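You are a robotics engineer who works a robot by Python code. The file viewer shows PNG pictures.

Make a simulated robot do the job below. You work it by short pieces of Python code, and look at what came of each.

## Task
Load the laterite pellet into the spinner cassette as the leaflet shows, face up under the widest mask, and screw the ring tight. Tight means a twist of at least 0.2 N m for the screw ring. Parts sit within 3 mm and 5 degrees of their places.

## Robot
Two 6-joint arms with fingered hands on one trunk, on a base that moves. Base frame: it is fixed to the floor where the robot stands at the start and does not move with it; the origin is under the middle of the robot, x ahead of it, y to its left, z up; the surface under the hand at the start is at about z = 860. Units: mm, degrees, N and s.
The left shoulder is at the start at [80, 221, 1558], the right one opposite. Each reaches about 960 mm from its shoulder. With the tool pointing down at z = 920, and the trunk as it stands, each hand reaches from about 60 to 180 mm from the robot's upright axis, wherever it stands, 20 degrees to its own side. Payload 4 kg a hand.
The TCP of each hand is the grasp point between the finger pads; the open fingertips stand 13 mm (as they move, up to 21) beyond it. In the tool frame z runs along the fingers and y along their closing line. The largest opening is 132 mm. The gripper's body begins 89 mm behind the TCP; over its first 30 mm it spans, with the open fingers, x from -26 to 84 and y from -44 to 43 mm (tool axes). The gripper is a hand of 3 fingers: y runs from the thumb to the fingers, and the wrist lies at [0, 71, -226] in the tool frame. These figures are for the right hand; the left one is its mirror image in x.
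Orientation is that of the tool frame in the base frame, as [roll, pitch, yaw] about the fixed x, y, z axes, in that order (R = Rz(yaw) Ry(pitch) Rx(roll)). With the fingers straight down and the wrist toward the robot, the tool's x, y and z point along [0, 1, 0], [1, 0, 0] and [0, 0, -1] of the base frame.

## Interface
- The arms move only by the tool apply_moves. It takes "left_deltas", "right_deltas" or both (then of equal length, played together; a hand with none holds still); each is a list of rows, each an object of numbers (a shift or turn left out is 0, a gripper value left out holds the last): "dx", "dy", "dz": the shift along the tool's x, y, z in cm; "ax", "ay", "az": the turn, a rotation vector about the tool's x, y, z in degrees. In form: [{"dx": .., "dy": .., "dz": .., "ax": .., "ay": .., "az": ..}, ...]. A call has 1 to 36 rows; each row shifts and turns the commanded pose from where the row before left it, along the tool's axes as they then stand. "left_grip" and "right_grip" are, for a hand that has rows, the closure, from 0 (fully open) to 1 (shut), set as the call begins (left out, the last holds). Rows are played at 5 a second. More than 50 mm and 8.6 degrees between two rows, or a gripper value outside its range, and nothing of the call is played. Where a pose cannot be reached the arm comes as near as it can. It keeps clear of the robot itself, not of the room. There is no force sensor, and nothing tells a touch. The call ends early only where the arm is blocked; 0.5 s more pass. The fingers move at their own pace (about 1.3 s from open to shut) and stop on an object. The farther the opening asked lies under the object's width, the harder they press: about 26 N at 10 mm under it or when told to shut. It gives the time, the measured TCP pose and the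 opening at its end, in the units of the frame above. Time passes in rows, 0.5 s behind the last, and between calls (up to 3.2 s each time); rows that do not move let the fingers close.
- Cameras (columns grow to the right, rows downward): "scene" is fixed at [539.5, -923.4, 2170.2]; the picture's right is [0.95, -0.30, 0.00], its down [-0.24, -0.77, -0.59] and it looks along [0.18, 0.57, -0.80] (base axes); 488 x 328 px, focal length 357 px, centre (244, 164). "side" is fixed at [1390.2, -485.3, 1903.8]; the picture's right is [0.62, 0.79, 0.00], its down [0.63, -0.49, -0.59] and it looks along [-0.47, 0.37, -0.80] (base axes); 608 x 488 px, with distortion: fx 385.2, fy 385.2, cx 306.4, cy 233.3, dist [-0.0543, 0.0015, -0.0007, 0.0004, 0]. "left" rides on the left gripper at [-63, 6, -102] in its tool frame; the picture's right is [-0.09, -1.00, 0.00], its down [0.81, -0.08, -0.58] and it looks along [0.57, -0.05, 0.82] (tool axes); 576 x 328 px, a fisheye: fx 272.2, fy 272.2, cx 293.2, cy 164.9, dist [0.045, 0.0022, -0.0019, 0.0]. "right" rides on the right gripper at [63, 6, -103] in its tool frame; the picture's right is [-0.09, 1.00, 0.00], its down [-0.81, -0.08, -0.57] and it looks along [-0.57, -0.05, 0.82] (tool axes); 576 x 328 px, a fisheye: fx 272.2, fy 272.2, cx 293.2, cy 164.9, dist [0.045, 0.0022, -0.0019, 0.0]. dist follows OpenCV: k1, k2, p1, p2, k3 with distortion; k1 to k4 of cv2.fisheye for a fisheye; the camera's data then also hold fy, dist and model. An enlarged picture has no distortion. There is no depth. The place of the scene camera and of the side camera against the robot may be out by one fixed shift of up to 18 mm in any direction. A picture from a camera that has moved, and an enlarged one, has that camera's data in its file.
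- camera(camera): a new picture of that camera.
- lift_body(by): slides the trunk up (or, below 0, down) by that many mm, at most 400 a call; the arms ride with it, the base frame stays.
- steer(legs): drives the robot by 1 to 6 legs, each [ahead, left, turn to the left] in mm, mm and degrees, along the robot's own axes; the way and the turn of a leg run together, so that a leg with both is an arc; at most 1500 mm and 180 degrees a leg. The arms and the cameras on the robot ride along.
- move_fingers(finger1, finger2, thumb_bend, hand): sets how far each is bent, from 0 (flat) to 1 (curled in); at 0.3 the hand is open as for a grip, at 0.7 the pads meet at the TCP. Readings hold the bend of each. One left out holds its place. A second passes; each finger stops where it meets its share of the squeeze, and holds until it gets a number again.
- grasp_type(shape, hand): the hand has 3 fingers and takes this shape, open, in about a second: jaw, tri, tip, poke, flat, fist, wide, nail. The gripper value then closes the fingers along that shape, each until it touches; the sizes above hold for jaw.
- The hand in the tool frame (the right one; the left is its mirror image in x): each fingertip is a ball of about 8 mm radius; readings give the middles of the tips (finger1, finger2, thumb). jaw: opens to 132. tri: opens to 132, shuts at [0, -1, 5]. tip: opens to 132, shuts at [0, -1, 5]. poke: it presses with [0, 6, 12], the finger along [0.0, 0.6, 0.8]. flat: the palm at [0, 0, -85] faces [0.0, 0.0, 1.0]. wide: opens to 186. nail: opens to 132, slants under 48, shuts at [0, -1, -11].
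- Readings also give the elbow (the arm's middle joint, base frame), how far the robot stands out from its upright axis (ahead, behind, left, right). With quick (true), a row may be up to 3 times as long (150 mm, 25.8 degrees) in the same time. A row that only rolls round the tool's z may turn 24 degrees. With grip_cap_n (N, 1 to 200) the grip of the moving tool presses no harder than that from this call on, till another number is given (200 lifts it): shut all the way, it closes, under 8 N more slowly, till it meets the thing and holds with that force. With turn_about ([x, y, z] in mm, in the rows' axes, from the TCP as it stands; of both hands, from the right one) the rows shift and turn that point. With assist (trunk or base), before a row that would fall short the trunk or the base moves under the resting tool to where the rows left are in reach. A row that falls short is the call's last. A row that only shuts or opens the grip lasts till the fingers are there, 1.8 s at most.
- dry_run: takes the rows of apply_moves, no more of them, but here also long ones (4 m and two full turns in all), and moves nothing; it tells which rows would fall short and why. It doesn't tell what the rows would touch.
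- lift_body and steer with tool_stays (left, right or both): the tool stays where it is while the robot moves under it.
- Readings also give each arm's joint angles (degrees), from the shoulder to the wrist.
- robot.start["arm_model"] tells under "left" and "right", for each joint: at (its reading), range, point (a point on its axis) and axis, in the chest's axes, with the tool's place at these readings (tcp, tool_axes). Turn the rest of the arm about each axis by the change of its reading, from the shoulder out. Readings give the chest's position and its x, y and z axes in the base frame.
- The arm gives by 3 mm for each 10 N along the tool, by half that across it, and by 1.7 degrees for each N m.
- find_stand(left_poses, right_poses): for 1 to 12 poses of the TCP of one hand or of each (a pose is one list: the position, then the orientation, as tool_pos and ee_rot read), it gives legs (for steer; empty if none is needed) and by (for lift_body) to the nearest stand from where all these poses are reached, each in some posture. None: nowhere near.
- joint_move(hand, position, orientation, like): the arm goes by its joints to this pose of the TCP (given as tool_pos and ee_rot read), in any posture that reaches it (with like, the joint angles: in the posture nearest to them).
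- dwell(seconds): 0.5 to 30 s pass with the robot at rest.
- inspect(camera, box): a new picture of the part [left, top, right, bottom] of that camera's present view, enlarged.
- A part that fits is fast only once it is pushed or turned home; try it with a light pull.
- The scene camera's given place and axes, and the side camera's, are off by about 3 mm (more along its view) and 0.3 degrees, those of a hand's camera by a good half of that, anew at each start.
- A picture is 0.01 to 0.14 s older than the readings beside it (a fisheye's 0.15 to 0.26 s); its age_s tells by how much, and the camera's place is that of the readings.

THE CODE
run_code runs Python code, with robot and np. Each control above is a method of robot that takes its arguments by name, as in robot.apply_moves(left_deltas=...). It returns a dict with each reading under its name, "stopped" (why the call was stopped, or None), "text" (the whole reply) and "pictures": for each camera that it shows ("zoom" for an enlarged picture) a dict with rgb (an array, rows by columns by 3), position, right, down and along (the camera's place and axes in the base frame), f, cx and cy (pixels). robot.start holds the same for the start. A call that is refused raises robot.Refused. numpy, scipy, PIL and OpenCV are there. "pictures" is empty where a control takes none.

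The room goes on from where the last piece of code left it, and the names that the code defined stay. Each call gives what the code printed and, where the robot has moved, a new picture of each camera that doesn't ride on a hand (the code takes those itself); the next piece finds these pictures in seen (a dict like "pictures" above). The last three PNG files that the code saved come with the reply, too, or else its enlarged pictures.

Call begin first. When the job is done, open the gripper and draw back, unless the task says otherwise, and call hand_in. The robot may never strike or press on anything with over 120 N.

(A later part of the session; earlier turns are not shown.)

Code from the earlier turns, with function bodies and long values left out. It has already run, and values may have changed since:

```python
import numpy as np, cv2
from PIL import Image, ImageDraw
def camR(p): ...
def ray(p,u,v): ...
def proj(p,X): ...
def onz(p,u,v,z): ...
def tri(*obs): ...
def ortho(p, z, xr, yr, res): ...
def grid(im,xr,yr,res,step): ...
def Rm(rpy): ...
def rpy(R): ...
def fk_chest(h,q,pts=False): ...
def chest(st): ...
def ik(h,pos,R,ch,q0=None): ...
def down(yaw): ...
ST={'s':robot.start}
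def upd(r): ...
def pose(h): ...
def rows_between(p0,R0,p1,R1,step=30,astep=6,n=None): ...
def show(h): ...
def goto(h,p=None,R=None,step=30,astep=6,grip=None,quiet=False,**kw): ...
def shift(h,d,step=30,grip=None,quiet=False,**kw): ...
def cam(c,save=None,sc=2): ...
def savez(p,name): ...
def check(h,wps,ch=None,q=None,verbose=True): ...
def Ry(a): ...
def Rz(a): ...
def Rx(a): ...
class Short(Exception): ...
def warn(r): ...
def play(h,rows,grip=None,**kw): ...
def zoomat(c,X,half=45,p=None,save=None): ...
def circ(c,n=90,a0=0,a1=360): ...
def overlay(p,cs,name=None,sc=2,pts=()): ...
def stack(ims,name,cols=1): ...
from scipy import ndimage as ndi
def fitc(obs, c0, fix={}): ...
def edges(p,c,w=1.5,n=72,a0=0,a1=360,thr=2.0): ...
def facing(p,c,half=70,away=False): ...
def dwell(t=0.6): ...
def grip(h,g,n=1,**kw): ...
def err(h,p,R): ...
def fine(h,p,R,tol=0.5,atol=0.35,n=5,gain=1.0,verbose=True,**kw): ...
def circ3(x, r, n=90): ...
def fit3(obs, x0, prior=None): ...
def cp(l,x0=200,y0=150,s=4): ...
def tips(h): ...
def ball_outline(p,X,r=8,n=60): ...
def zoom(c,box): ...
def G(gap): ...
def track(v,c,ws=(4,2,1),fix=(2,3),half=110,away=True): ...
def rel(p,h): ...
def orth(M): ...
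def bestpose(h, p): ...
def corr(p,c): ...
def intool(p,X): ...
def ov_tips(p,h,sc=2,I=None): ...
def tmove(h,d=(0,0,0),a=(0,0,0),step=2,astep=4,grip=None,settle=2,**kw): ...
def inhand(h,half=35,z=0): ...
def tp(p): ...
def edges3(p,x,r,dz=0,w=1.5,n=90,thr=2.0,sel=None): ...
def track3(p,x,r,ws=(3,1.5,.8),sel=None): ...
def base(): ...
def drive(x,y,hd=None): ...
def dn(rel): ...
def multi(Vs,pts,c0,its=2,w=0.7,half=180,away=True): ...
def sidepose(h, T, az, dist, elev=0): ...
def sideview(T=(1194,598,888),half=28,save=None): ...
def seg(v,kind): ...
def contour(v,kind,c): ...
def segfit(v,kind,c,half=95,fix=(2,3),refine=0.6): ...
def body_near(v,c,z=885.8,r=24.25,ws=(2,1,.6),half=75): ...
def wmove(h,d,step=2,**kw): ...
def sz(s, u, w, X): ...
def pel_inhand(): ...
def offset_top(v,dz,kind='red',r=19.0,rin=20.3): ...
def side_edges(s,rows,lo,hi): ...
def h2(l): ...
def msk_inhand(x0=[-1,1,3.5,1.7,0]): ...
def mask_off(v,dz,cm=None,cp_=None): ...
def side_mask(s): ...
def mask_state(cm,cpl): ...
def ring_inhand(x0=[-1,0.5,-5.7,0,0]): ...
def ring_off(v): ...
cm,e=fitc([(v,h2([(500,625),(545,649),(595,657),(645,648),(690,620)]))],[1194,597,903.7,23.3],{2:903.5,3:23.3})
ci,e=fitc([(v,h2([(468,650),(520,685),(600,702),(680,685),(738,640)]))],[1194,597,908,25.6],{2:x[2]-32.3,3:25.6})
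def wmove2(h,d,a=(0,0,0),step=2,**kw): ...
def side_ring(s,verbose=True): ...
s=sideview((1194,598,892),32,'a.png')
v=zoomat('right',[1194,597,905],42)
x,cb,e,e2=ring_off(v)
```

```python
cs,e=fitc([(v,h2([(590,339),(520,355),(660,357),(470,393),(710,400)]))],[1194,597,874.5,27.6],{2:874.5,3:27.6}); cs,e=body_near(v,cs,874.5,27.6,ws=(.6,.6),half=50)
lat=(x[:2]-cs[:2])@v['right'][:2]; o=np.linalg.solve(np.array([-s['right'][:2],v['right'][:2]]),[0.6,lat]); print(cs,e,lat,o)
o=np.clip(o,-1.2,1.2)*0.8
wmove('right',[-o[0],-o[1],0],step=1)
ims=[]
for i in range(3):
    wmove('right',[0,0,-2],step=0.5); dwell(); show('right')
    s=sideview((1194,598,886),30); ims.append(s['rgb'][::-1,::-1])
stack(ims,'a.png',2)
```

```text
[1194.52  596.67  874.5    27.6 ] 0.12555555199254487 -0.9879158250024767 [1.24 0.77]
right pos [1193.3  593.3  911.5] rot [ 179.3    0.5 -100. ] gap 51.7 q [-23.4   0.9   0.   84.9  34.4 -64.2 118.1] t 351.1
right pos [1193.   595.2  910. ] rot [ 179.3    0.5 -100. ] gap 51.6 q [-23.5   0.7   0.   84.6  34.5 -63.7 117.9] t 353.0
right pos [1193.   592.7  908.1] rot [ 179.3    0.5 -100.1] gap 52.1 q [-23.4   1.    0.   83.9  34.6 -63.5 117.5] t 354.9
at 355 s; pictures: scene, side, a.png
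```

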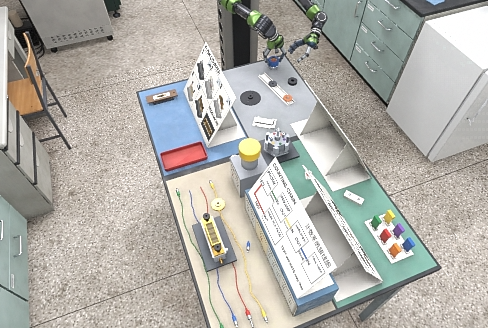

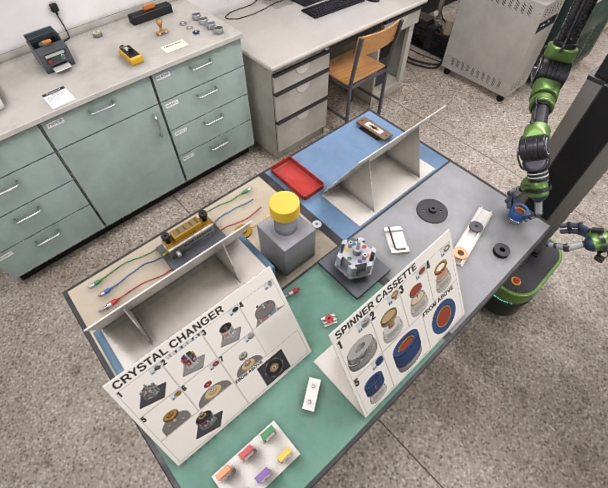

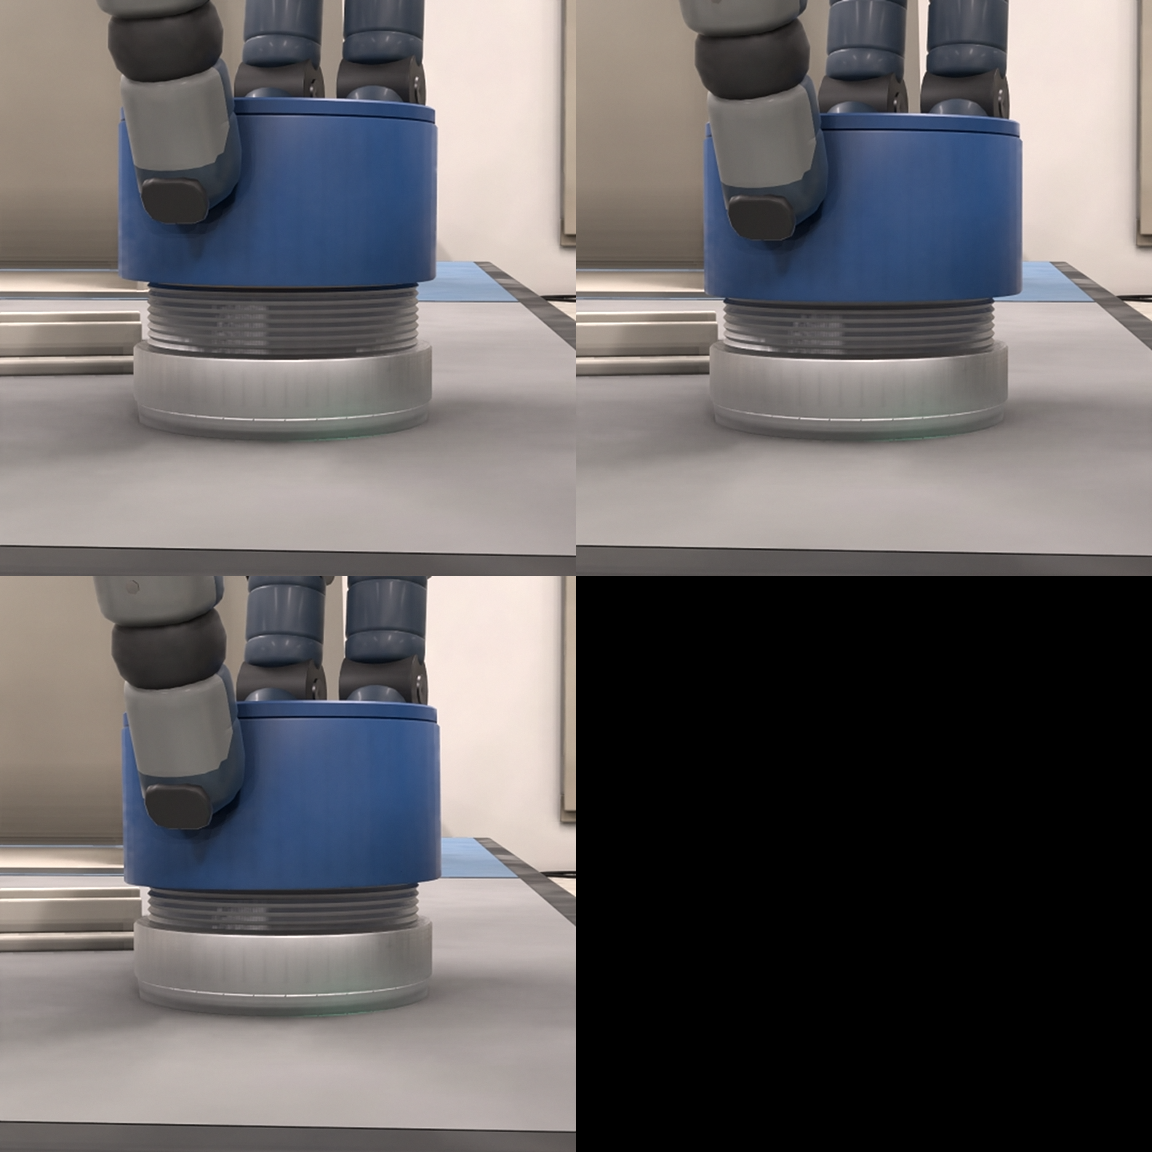

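```python
BOX=None
def sv():
    global BOX
    if BOX is None:
        p=robot.camera(camera='left')['pictures']['left']; u,w=proj(p,[1194,597,886])[0]; BOX=[int(u-55),int(w-31),int(u+55),int(w+31)]
    return zoom('left',BOX)
def ring_gap(s):
    # mm between the ring's lower edge and the body's foot, both at the near side
    im=ndi.gaussian_filter(s['rgb'][::-1,::-1].astype(float),(0.7,1.5,0)); r,g,b=im[...,0],im[...,1],im[...,2]
    bl=(b-r)/(r+g+b+1); m=bl>0.13
    rows=np.where(m[150:330,200:380].mean(1)>0.6)[0]+150; bot=rows.max()
    cols=np.where(m[bot-25])[0]; cols=cols[(cols>60)&(cols<520)]; cl,cr=cols.min(),cols.max(); cc=(cl+cr)//2
    pr=bl[bot-6:bot+10,cc-30:cc+30].mean(1); th=(pr[0]+pr[-1])/2; k=np.argmax(pr<th); y=bot-6+k-1+(pr[k-1]-th)/(pr[k-1]-pr[k])
    return y,cl,cr
s=sv(); y,cl,cr=ring_gap(s); print(y,cl,cr); K=(cr-cl)/59.8*260/230
for i in range(5):
    wmove('right',[0,0,-1.5],step=0.5); dwell(.5)
    s=sv(); y1,cl,cr=ring_gap(s); print(round(y1,1),cl,cr,'moved mm',round((y1-y)/K,2),pose('right')[0]); d=(y1-y)/K; y=y1
    if d<0.5: break
Image.fromarray(s['rgb'][::-1,::-1]).resize((1152,1152),Image.LANCZOS).save('a.png')
```

```text
310.7409694876135 133 433
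323.3 134 433 moved mm 2.21 [1193.1  593.4  904.9]
323.6 133 430 moved mm 0.07 [1193.3  593.1  904.5]
at 358 s; pictures: scene, side, a.png
```

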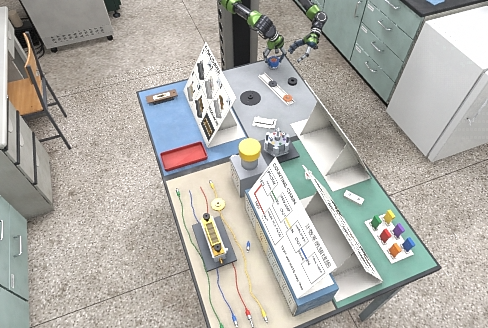

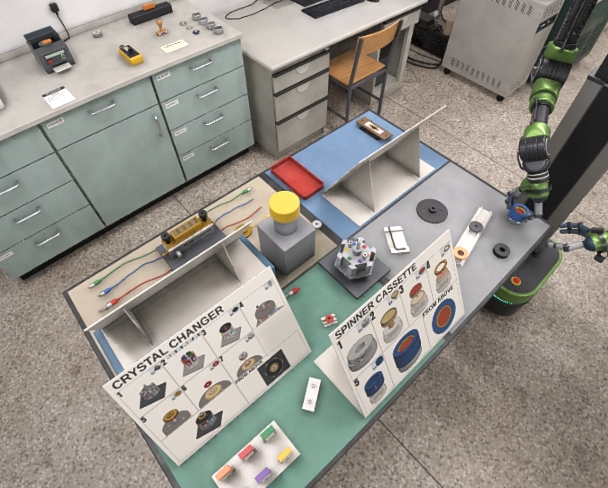

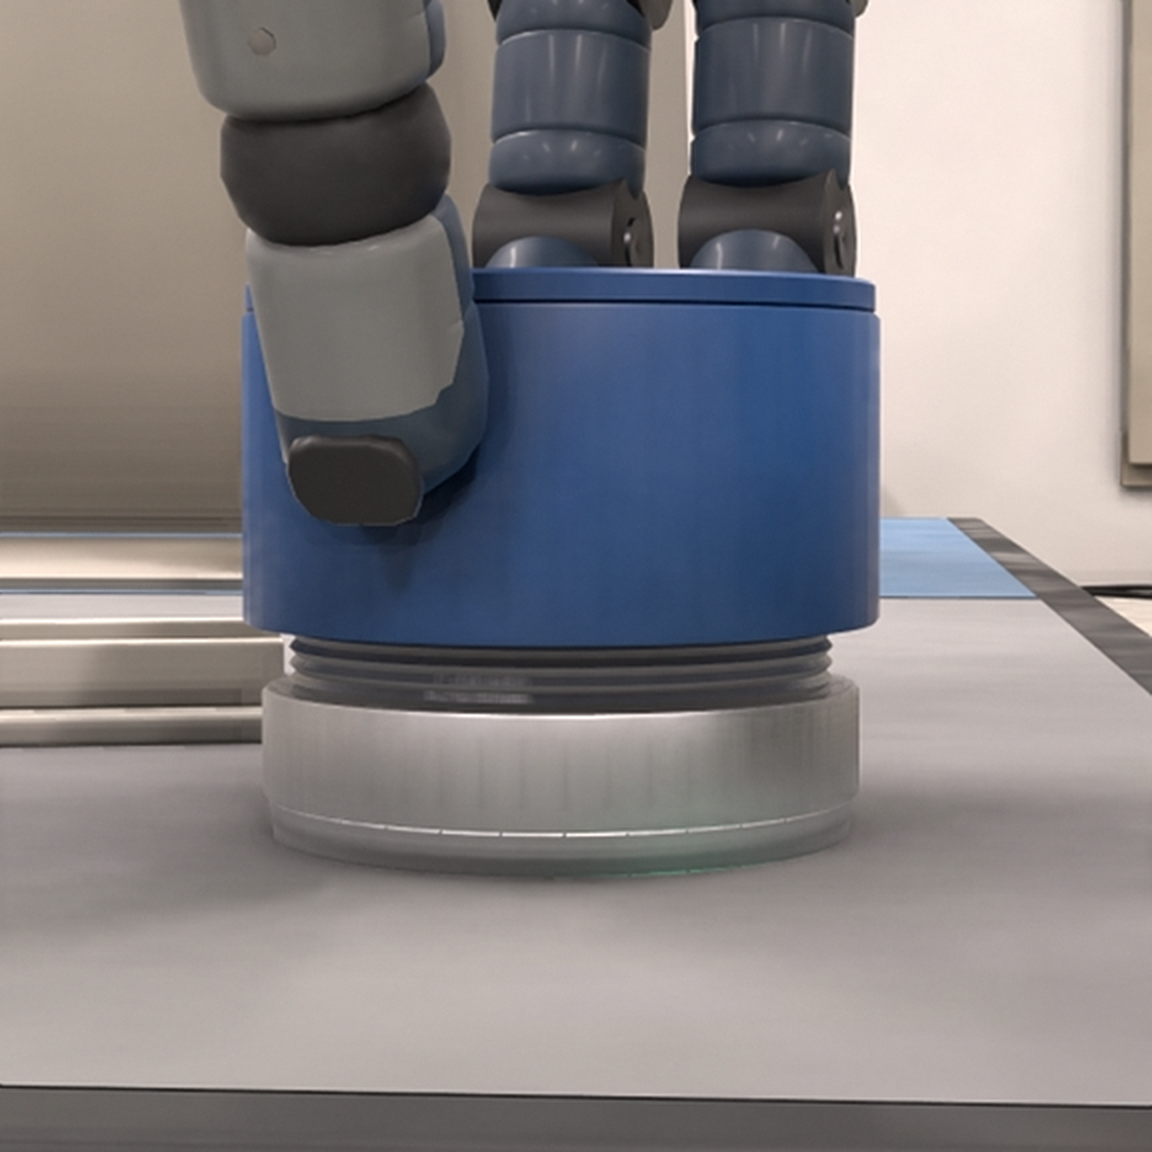

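```python
def twist(h,deg,about=(0,0,0),axis=(0,0,1),dz=0,per=8,grip=None,settle=2,**kw):
    n=int(np.ceil(abs(deg)/per)); a=np.array(axis,float); a/=np.linalg.norm(a)
    row=dict(ax=float(a[0]*deg/n),ay=float(a[1]*deg/n),az=float(a[2]*deg/n),dx=float(a[0]*dz/n/10),dy=float(a[1]*dz/n/10),dz=float(a[2]*dz/n/10))
    return play(h,[row]*n+[{}]*settle,grip,turn_about=[float(t) for t in about],**kw)
def ticks(s):
    return s['rgb'][::-1,::-1][345:445,120:445]
p0,R0=pose('right'); ax=R0.T@[0,0,-1.]
s0=sv(); print(ring_gap(s0))
twist('right',32,about=(-1.6,0.4,0),axis=ax,dz=0.6,per=4); dwell(); show('right')
s1=sv(); print(ring_gap(s1))
stack([s0['rgb'][::-1,::-1],s1['rgb'][::-1,::-1]],'a.png',2)
```

```text
(np.float64(323.63780340677937), np.int64(132), np.int64(431))
right pos [1192.4  594.5  904.8] rot [ 178.8    0.9 -132.1] gap 52.1 q [-28.1  -2.3   0.   87.2  14.3 -48.  158.2] t 360.8
(np.float64(325.08432551899637), np.int64(137), np.int64(436))
at 361 s; pictures: scene, side, a.png
```

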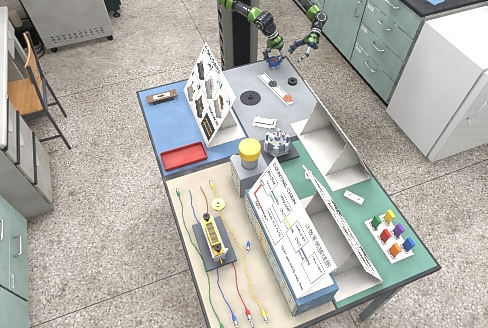

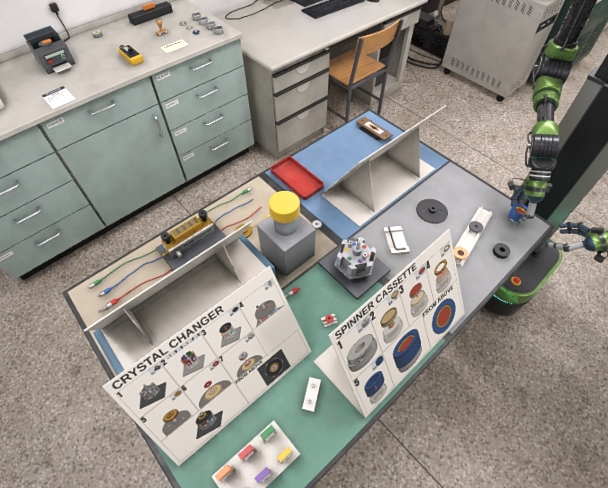

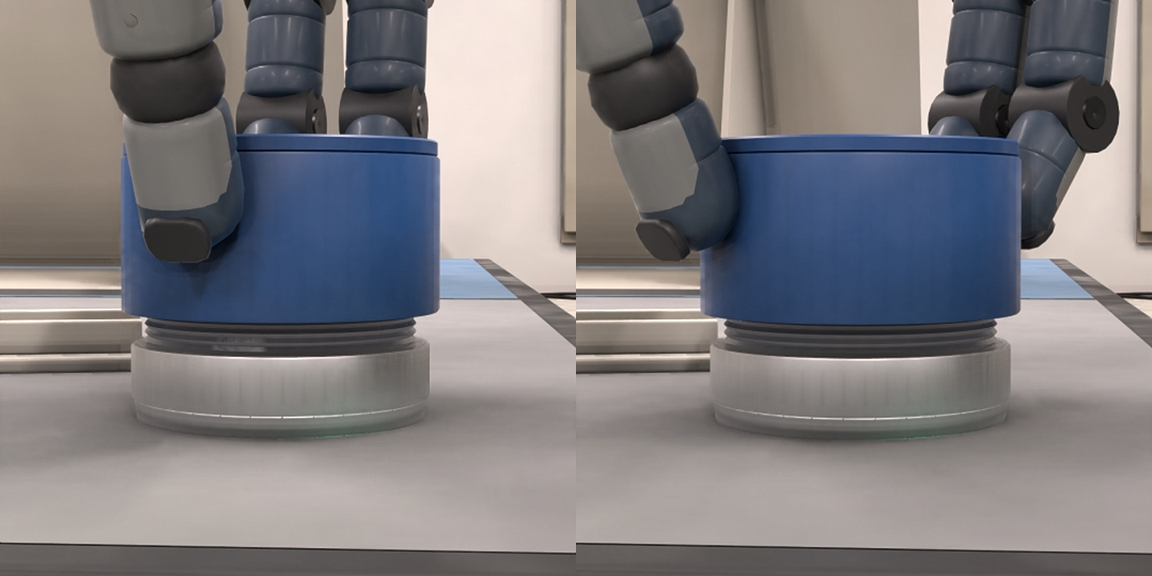

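```python
wmove('right',[0,0,1.5],step=0.7)
grip('right',G(76)); dwell(.5); s=sv(); print(ring_gap(s))
goto('right',[1193.5,597,905],down(-130),step=3); 
twist('right',-122,per=10); dwell(); show('right')
def ring_here(zt,rad=29.2):
    p0,R0=pose('right'); v=zoomat('right',[p0[0],p0[1],zt-4],42)
    c,e=segfit(v,'blue',[p0[0],p0[1],zt,rad],fix=(3,)); return v,c,intool(v,c),e
v,c,d,e=ring_here(912); print(c,d,e); ov_tips(v,'right',I=overlay(v,[c])).save('b.png')
s=sv(); print(ring_gap(s)); stack([s['rgb'][::-1,::-1]],'a.png')
```

```text
right gap 74.3 bend [0.47, 0.47, 0.48] tips [[11.9, 45.8, 5.3], [-11.2, 45.6, 4.5], [0.2, -47.1, 4.5]]
(np.float64(325.06416747297243), np.int64(134), np.int64(431))
right pos [1192.9  597.9  903.3] rot [-179.8   -0.1 -130.1] gap 74.8 q [-28.3  -3.3   0.   87.9  15.5 -46.8 155.4] t 364.4
right pos [1194.9  596.7  905.5] rot [179.6  -0.1  -8. ] gap 74.8 q [ -25.6   16.7    0.    63.4   24.7 -111.4   40. ] t 368.3
[1195.28  598.09  909.42   29.2 ] [ 0.43 -0.76 -4.37] 0.124971181650677
(np.float64(324.59018454796836), np.int64(133), np.int64(430))
at 368 s; pictures: scene, side, b.png, a.png
```

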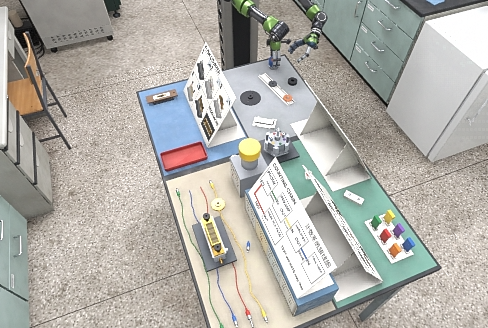

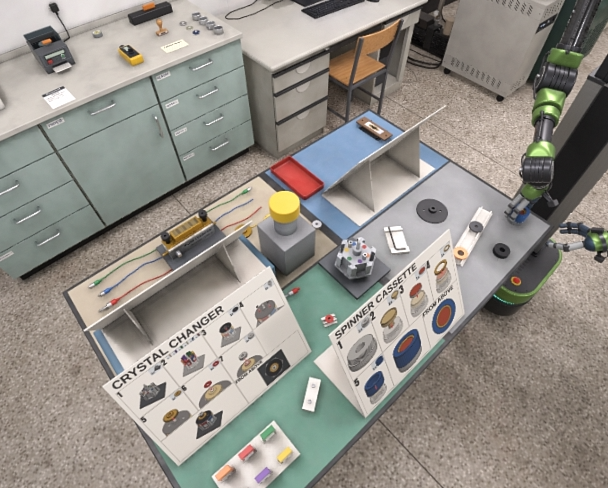

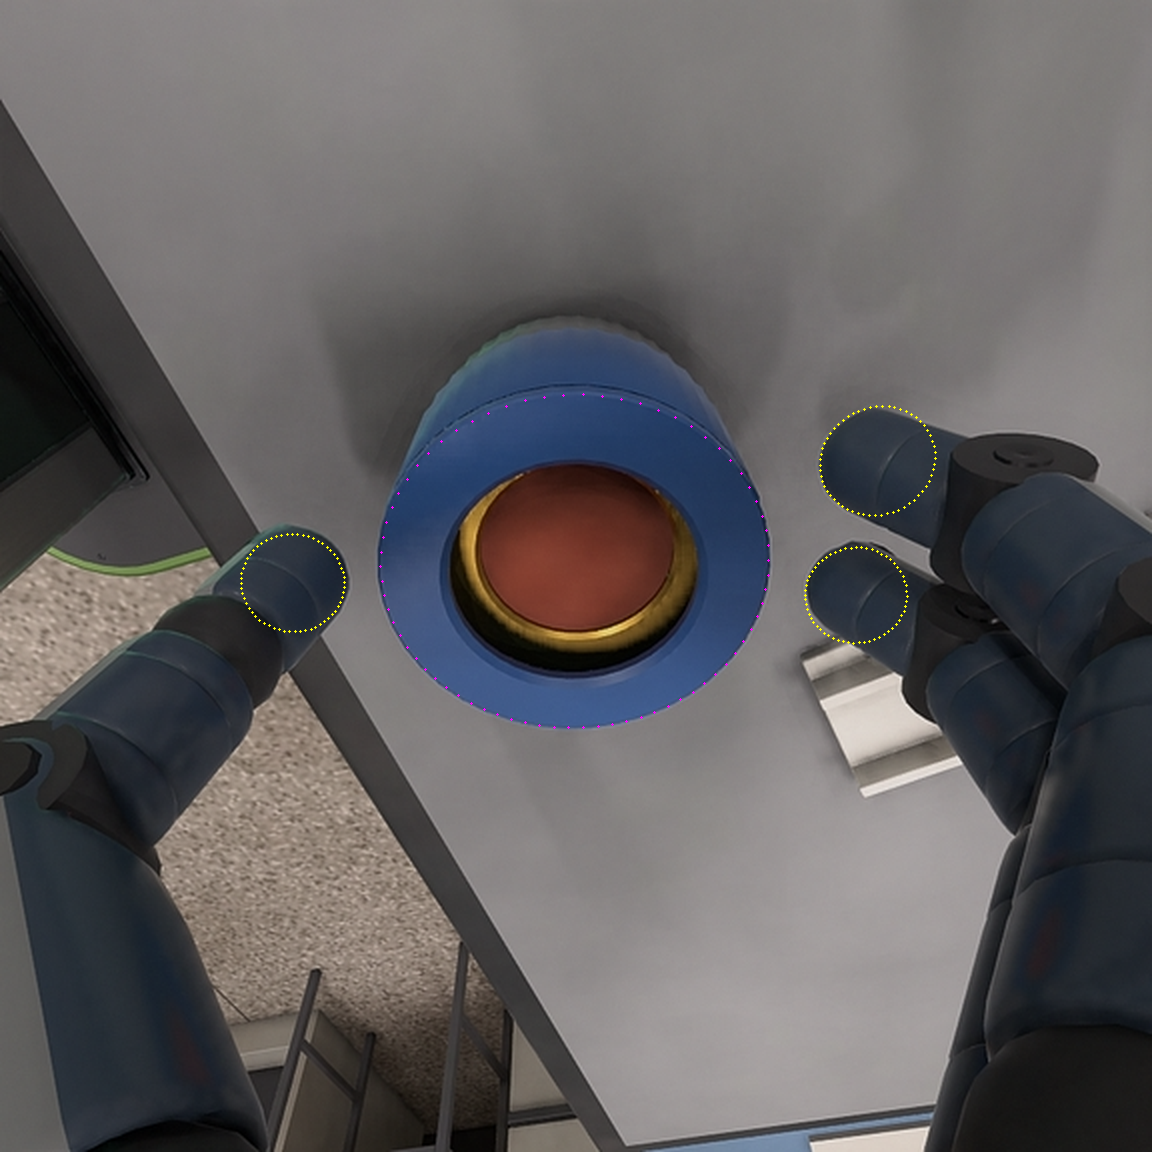

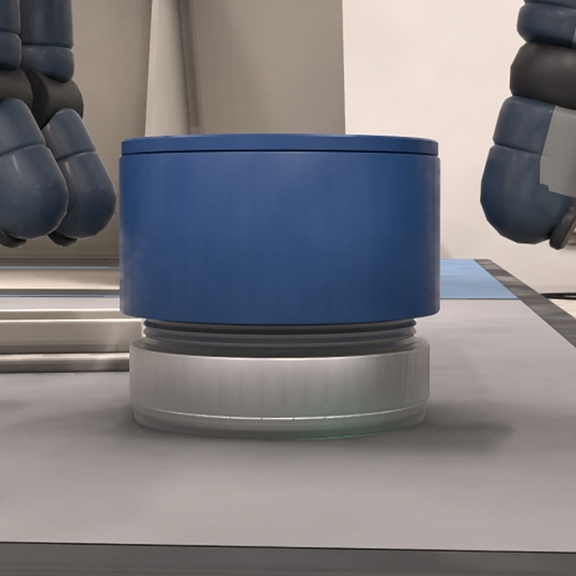

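```python
def centre(zt=910,tol=0.7,n=3):
    for i in range(n):
        v,c,d,e=ring_here(zt); m=d-[-1.2,0.5,-5.7]
        if np.linalg.norm(m[:2])<tol and abs(m[2])<1.5: break
        if np.linalg.norm(m)>8 or e>0.4: raise Short('ring fit odd %s %s'%(d,e))
        tmove('right',m*[.8,.8,1],step=1.5); dwell(.5)
    return d
GAPS=[]
def stroke(press=2.0,ang=122,adv=0.8,cap=15,ask=46,back=True,per=8):
    d=centre()
    upd(robot.apply_moves(right_deltas=[{}],right_grip=G(ask),grip_cap_n=cap))
    tmove('right',[0,0,press],step=1,settle=1)
    s0=sv()
    twist('right',ang,about=(0,0.5,0),dz=adv,per=per); dwell(.5)
    s1=sv(); rot=ST['s']['right_ee_rot']; ft=ST['s']['right_fingertips']
    tmove('right',[0,0,-press],step=1,settle=0)
    upd(robot.apply_moves(right_deltas=[{}],right_grip=G(76)))
    if back: twist('right',-ang,about=(0,0.5,0),per=12); dwell(.5)
    s2=sv(); g=ring_gap(s2); GAPS.append(g[0])
    print('ring',d,'edge',np.round([ring_gap(s0)[0],ring_gap(s1)[0],g[0]],2),g[1:],'rot',rot,'tips y',[t[1] for t in ft],'t',ST['s']['time'])
    return s0,s1,s2
ss=stroke()
stack([x['rgb'][::-1,::-1] for x in ss],'a.png',2)
```

```text
ring [-1.    0.41 -5.78] edge [325.13 326.45 326.52] (np.int64(136), np.int64(429)) rot [-179.7, -0.3, -130.0] tips y [34.0, 34.9, -33.6] t 380.9
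at 381 s; pictures: scene, side, a.png
```

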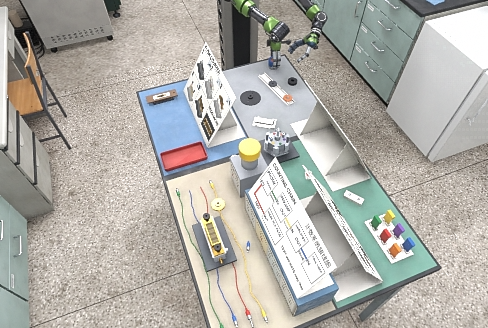

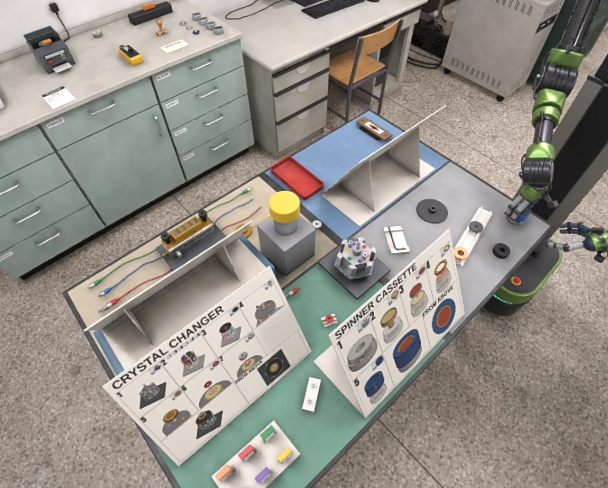

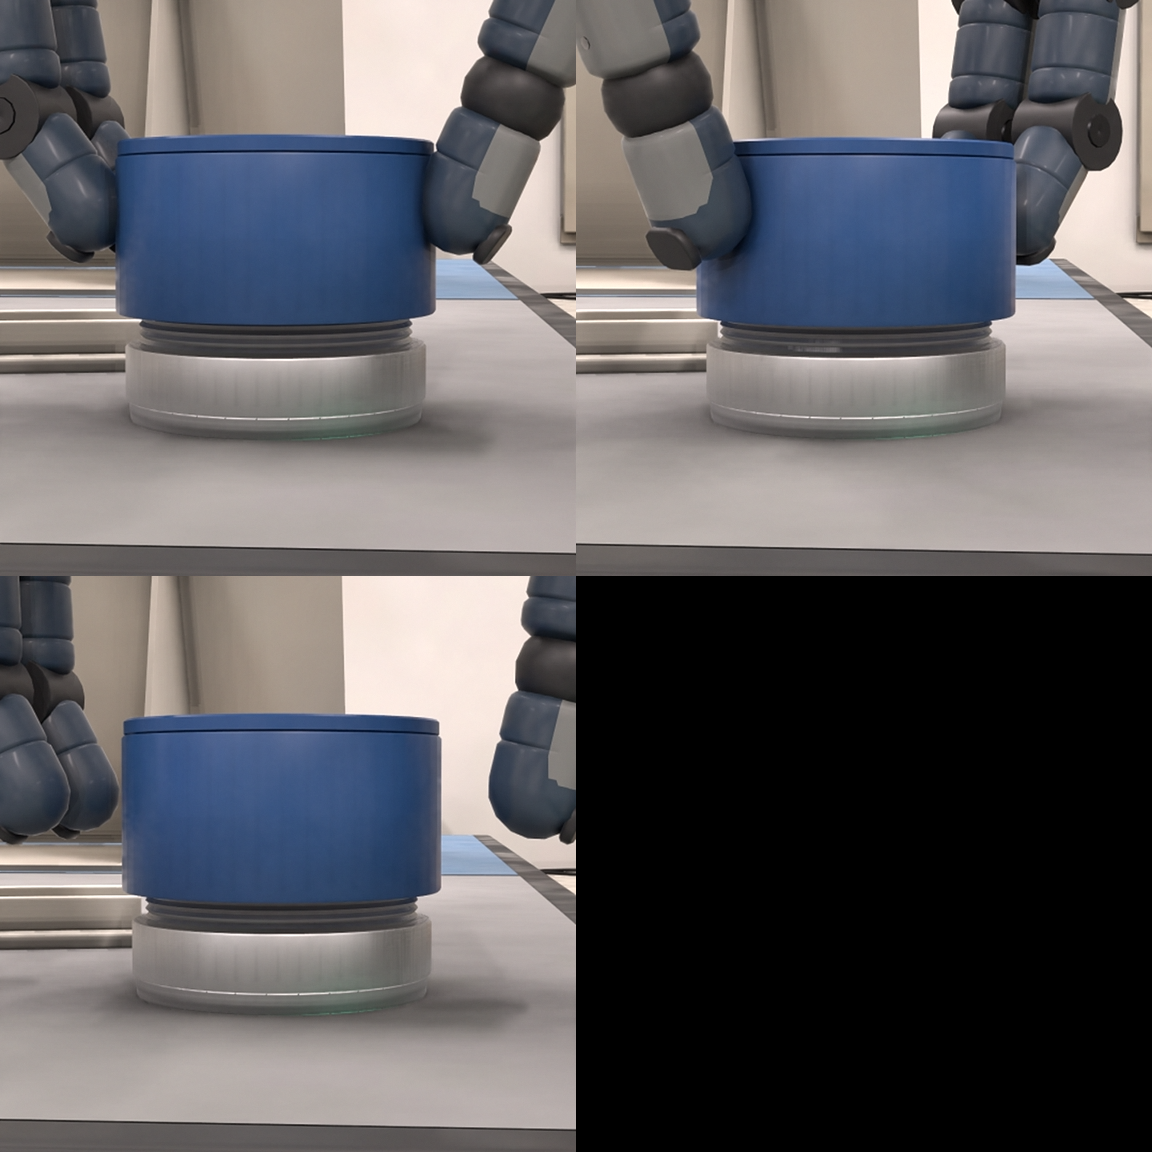

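```python
def groove(s):
    im=s['rgb'][::-1,::-1].astype(float)[...,2]; pr=ndi.gaussian_filter1d(im[:,255:305].mean(1),0.7)
    k=140+np.argmin((pr-ndi.gaussian_filter1d(pr,4))[140:200]); a,b,c=pr[k-1:k+2]; return k+0.5*(a-c)/(a-2*b+c)
print([round(groove(x),2) for x in ss])
GR=[groove(ss[2])]
for i in range(3):
    ss=stroke(press=2.5); GR.append(groove(ss[2])); print([round(groove(x),2) for x in ss],'descent mm',round((GR[-1]-GR[-2])/6.03,2))
stack([x['rgb'][::-1,::-1] for x in ss],'a.png',2)
```

```text
[np.float64(150.56), np.float64(153.43), np.float64(153.6)]
ring [-0.21  0.96 -6.68] edge [326.59 332.06 330.71] (np.int64(135), np.int64(434)) rot [-179.6, -0.1, -130.0] tips y [34.4, 34.7, -34.0] t 396.5
[np.float64(153.77), np.float64(156.88), np.float64(156.13)] descent mm 0.42
ring [-0.71  0.25 -5.58] edge [332.14 334.86 334.48] (np.int64(129), np.int64(427)) rot [-179.9, -0.4, -129.6] tips y [34.4, 34.8, -33.6] t 410.5
[np.float64(156.94), np.float64(159.11), np.float64(158.95)] descent mm 0.47
ring [-0.84  0.69 -6.32] edge [334.68 336.74 336.16] (np.int64(129), np.int64(428)) rot [-179.9, -0.4, -129.4] tips y [33.5, 33.6, -33.5] t 421.9
[np.float64(159.31), np.float64(162.69), np.float64(161.85)] descent mm 0.48
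at 422 s; pictures: scene, side, a.png
```

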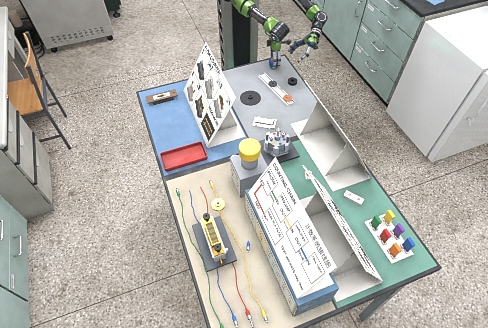

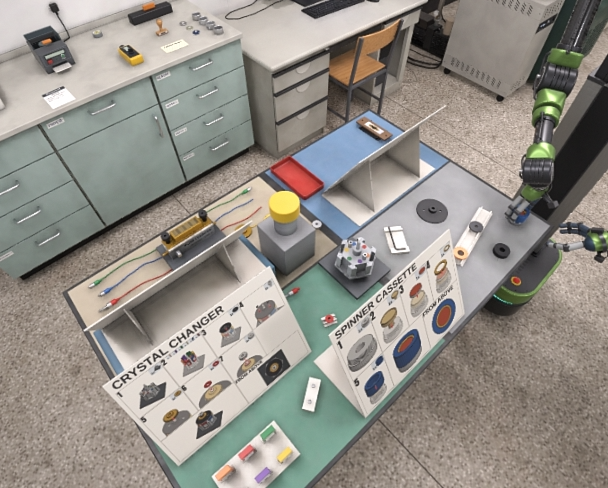

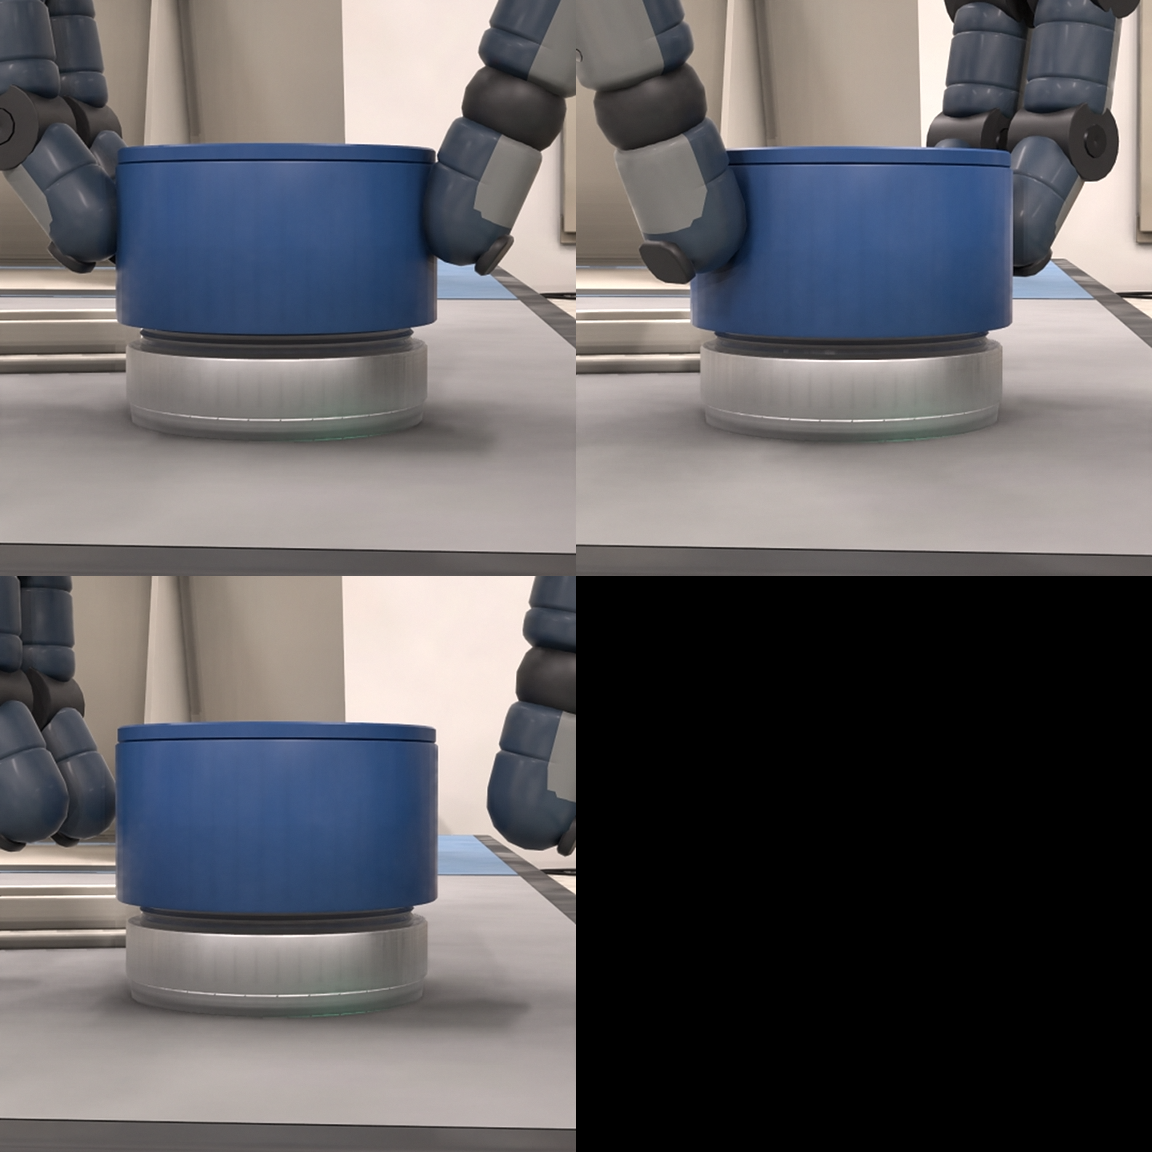

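```python
for i in range(8):
    ss=stroke(press=2.5,adv=0.5); GR.append(groove(ss[2])); dsc=(GR[-1]-GR[-2])/6.03; print([round(float(groove(x)),2) for x in ss],'descent mm',round(dsc,2))
    if dsc<0.25: break
stack([x['rgb'][::-1,::-1] for x in ss],'a.png',2)
v,c,d,e=ring_here(908); savez(v,'b.png')
```

```text
ring [-1.78  0.74 -5.84] edge [336.42 337.29 337.12] (np.int64(137), np.int64(440)) rot [-180.0, -0.2, -129.5] tips y [34.5, 35.7, -34.2] t 437.0
[162.62, 165.15, 164.49] descent mm 0.44
ring [-1.34  0.24 -6.58] edge [337.2  336.24 332.72] (np.int64(143), np.int64(443)) rot [-179.6, -0.2, -129.6] tips y [34.6, 35.0, -34.0] t 450.2
[164.92, 168.12, 167.64] descent mm 0.52
ring [-1.7   0.48 -6.46] edge [335.62 331.17 330.33] (np.int64(149), np.int64(450)) rot [-180.0, -0.4, -129.6] tips y [33.6, 35.3, -34.2] t 465.1
[167.73, 170.69, 169.74] descent mm 0.35
ring [-0.27  0.81 -6.02] edge [336.45 326.94 322.5 ] (np.int64(146), np.int64(450)) rot [179.9, 0.1, -129.2] tips y [34.1, 35.0, -34.3] t 480.5
[170.7, 172.37, 172.3] descent mm 0.43
ring [-0.96  0.5  -6.34] edge [329.43 328.64 336.25] (np.int64(150), np.int64(454)) rot [-179.9, -0.4, -129.2] tips y [34.0, 35.1, -34.5] t 494.9
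[173.22, 175.7, 175.04] descent mm 0.45
ring [-1.26  0.57 -5.15] edge [329.55 327.93 324.55] (np.int64(151), np.int64(460)) rot [-179.9, -0.3, -129.1] tips y [32.9, 34.0, -35.0] t 508.1
[175.78, 176.0, 175.51] descent mm 0.08
at 508 s; pictures: scene, side, a.png, b.png
```

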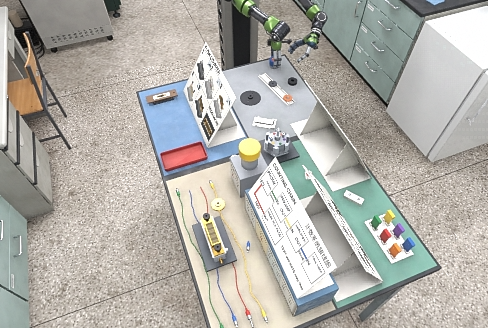

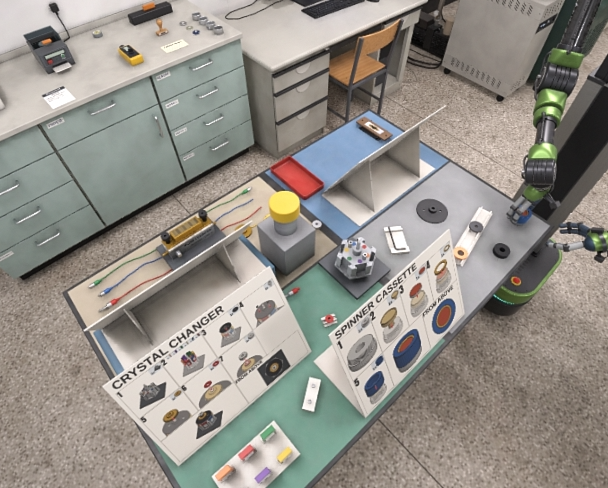

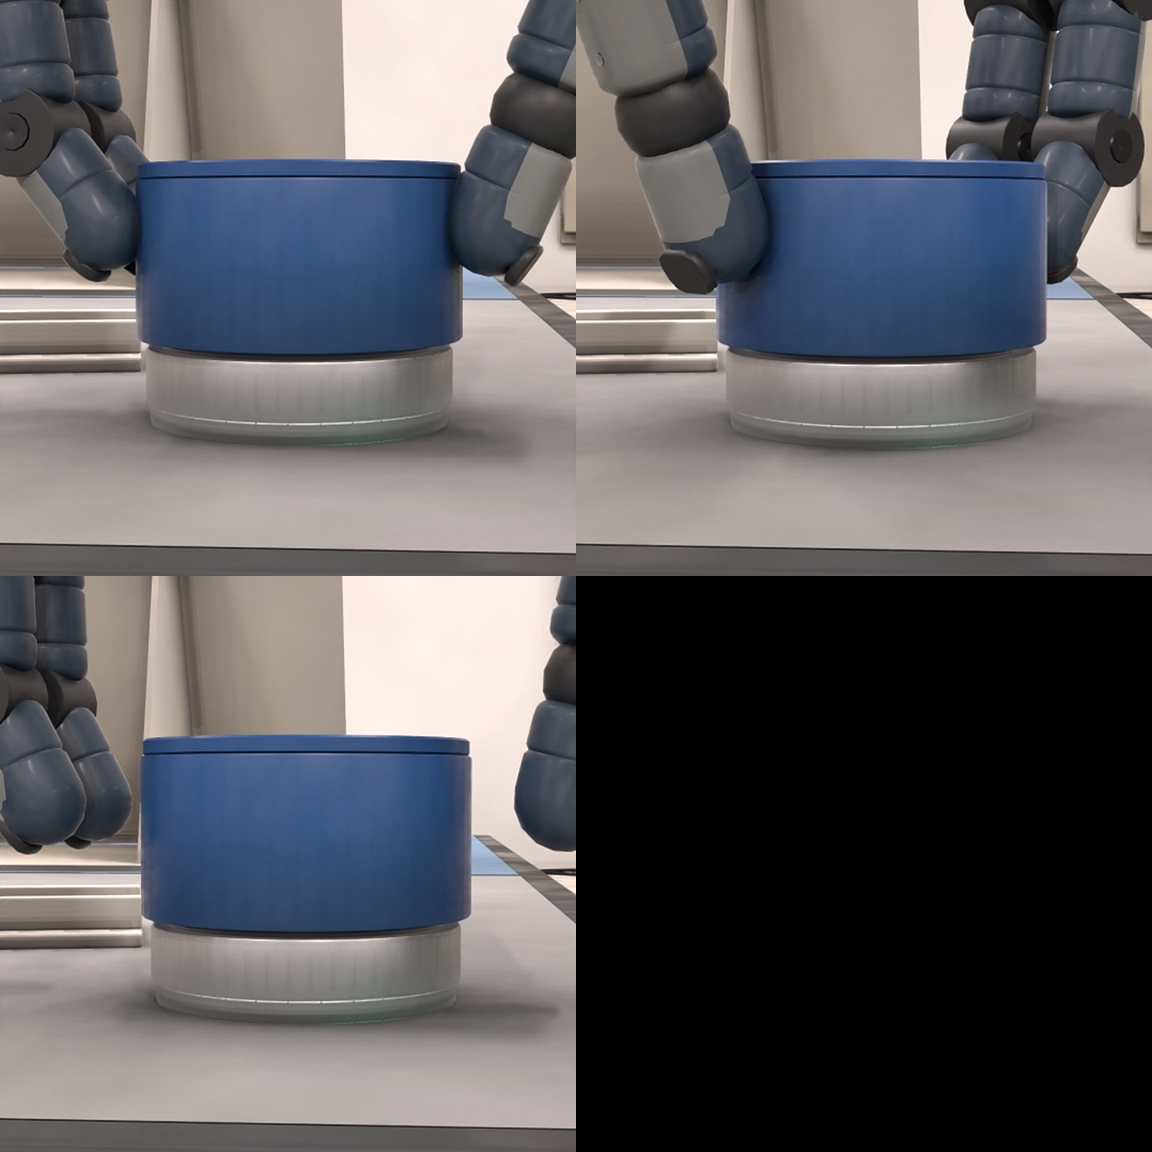

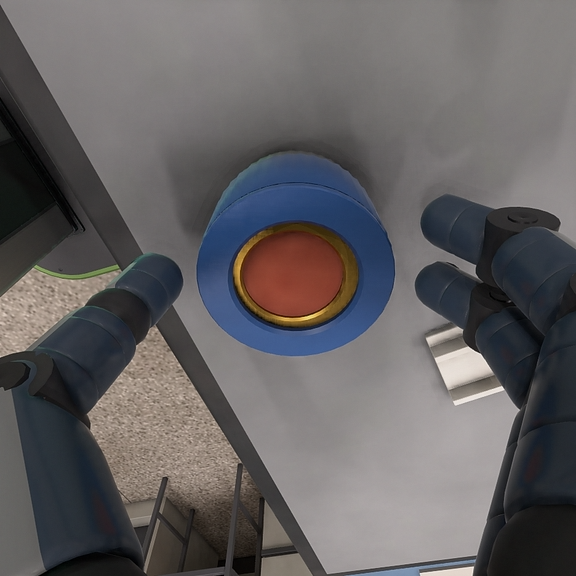

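```python
def sweep(n=12,per=4):
    out=[]
    for i in range(n):
        twist('right',per,about=(0,0.5,0),per=per,settle=1); st=ST['s']
        out.append([st['right_ee_rot'][2]+per*(i+1),st['right_tool_pos'][2],st['right_joint angles'][6],st['right_joint angles'][5]])
    return np.array(out)
d=centre(906); print(d)
twist('right',12,about=(0,0.5,0),per=6)
b0=sweep(); print(b0.T); print('baseline yaw',b0[1:,0].mean().round(2),b0[1:,0].std().round(2),'z',b0[:,1].mean().round(2))
twist('right',-48,about=(0,0.5,0),per=8); dwell(.5)
v,c,d,e=ring_here(906); print(d)
grip('right',G(42),grip_cap_n=25)
tmove('right',[0,0,6],step=1); dwell(.5); show('right')
s0=sv(); tk=[]
b1=sweep(); print(b1.T); print('loaded yaw',b1[1:,0].mean().round(2),b1[1:,0].std().round(2),'z',b1[:,1].mean().round(2))
print('lag',(b1-b0)[1:,0].mean().round(2),'deg -> Nm',((b1-b0)[1:,0].mean()/1.7).round(2),' press N',((6+(b1-b0)[:,1].mean())/0.3).round(1))
s1=sv(); print(groove(s0),groove(s1),ST['s']['right_fingertips'])
stack([x['rgb'][::-1,::-1] for x in (s0,s1)],'a.png',2)
```

```text
[-1.53  1.01 -5.11]
[[ -19.4  -19.4  -19.5  -19.6  -19.   -19.2  -19.2  -19.3  -19.2  -19.4  -19.5  -19.5]
 [ 901.3  900.9  901.8  901.8  901.9  900.3  900.6  900.1  901.1  901.6  901.5  900. ]
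 [  53.9   57.3   60.2   63.5   66.5   69.7   72.9   75.7   78.9   82.2   85.4   88.8]
 [-104.6 -102.9 -100.9  -99.2  -97.5  -95.1  -93.1  -90.7  -88.7  -86.1  -83.6  -81.1]]
baseline yaw -19.35 0.17 z 901.08
[-4.11  1.88 -1.35]
right gap 52.4 bend [0.55, 0.54, 0.54] tips [[12.0, 33.9, 4.9], [-11.9, 34.9, 5.2], [0.4, -33.8, 3.4]]
right pos [1204.6  604.6  899.5] rot [179.4  -0.2 -19.5] gap 52.4 q [ -25.9   15.2    0.    64.5   30.  -105.5   50.5] t 524.5
[[ -18.8  -19.   -18.6  -19.1  -19.   -19.1  -18.8  -19.1  -18.9  -18.7  -19.   -19. ]
 [ 900.1  899.6  899.5  899.5  899.4  899.2  898.9  898.8  898.8  898.7  898.7  898.7]
 [  53.3   56.5   59.3   62.8   65.9   69.1   71.8   75.2   78.3   81.2   84.7   87.9]
 [-104.1 -102.2 -100.7  -98.7  -96.6  -94.5  -92.7  -90.4  -88.1  -86.   -83.4  -81.1]]
loaded yaw -18.94 0.16 z 899.16
lag 0.41 deg -> Nm 0.24  press N 13.6
176.25349016699374 176.15117436088016 [[12.3, 33.2, 4.1], [-11.9, 34.9, 5.2], [0.4, -33.8, 3.4]]
at 533 s; pictures: scene, side, a.png
```

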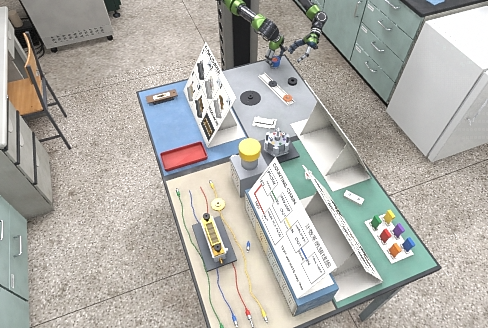

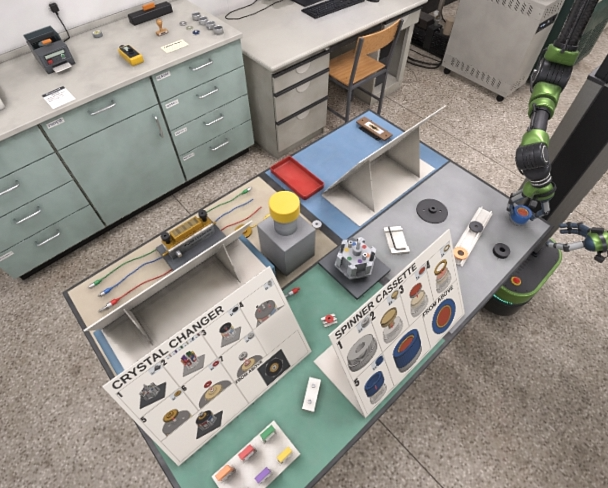

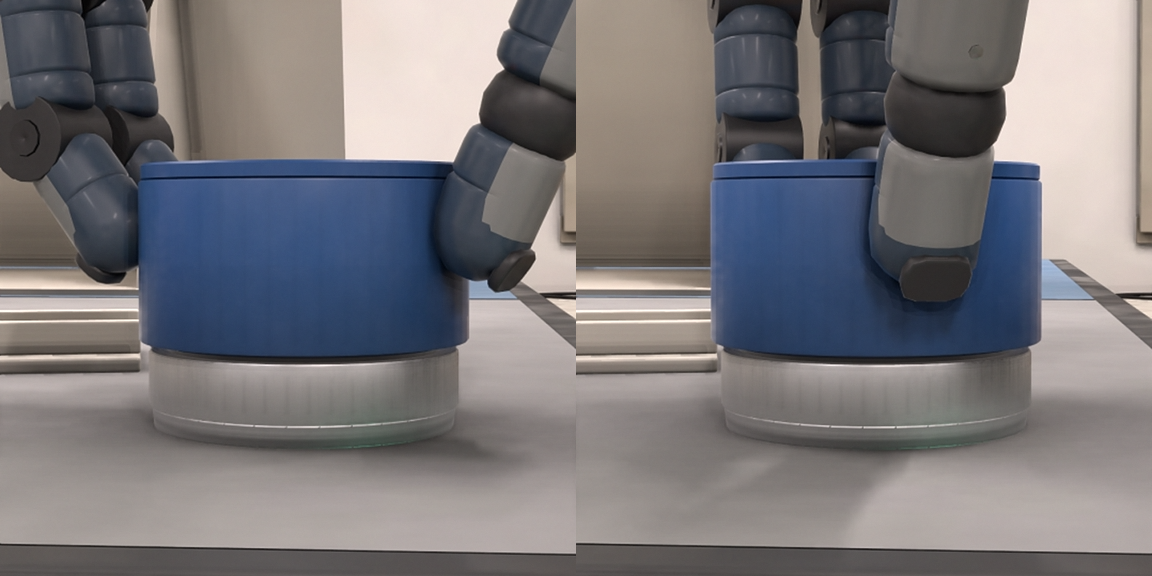

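```python
tmove('right',[0,0,5],step=1); dwell(.5); show('right')
s0=sv()
b2=sweep(12); b2[:,0]+=48; print(b2.T)
print('lag',(b2[1:,0].mean()-b0[1:,0].mean()).round(2),'Nm',((b2[1:,0].mean()-b0[1:,0].mean())/1.7).round(2),'press N',((11+b2[:,1]-b0[:,1].mean())/0.3).round(0))
s1=sv(); print(groove(s0),groove(s1),ST['s']['right_fingertips'])
stack([x['rgb'][::-1,::-1] for x in (s0,s1)],'a.png',2)
```

```text
right pos [1204.8  602.1  898.2] rot [179.7  -0.5 -67.2] gap 52.6 q [-23.4   6.5   0.   75.6  40.3 -80.7  87.9] t 534.7
[[-18.9 -19.  -19.1 -19.1 -19.5 -19.3 -19.1 -18.8 -19.  -19.  -18.8 -18.9]
 [898.  898.1 898.1 898.1 898.  897.7 897.7 897.8 897.8 897.8 897.7 897.5]
 [ 90.9  94.5  97.8 101.3 104.9 108.8 112.5 115.9 120.7 125.1 129.6 134.8]
 [-78.4 -75.8 -73.1 -70.7 -67.7 -65.4 -62.8 -60.5 -57.7 -55.3 -53.4 -50.9]]
lag 0.29 Nm 0.17 press N [26. 27. 27. 27. 26. 25. 25. 26. 26. 26. 25. 25.]
177.7888628585619 178.69167976628648 [[11.6, 33.5, 4.0], [-11.9, 34.9, 5.2], [0.1, -33.5, 2.8]]
at 543 s; pictures: scene, side, a.png
```

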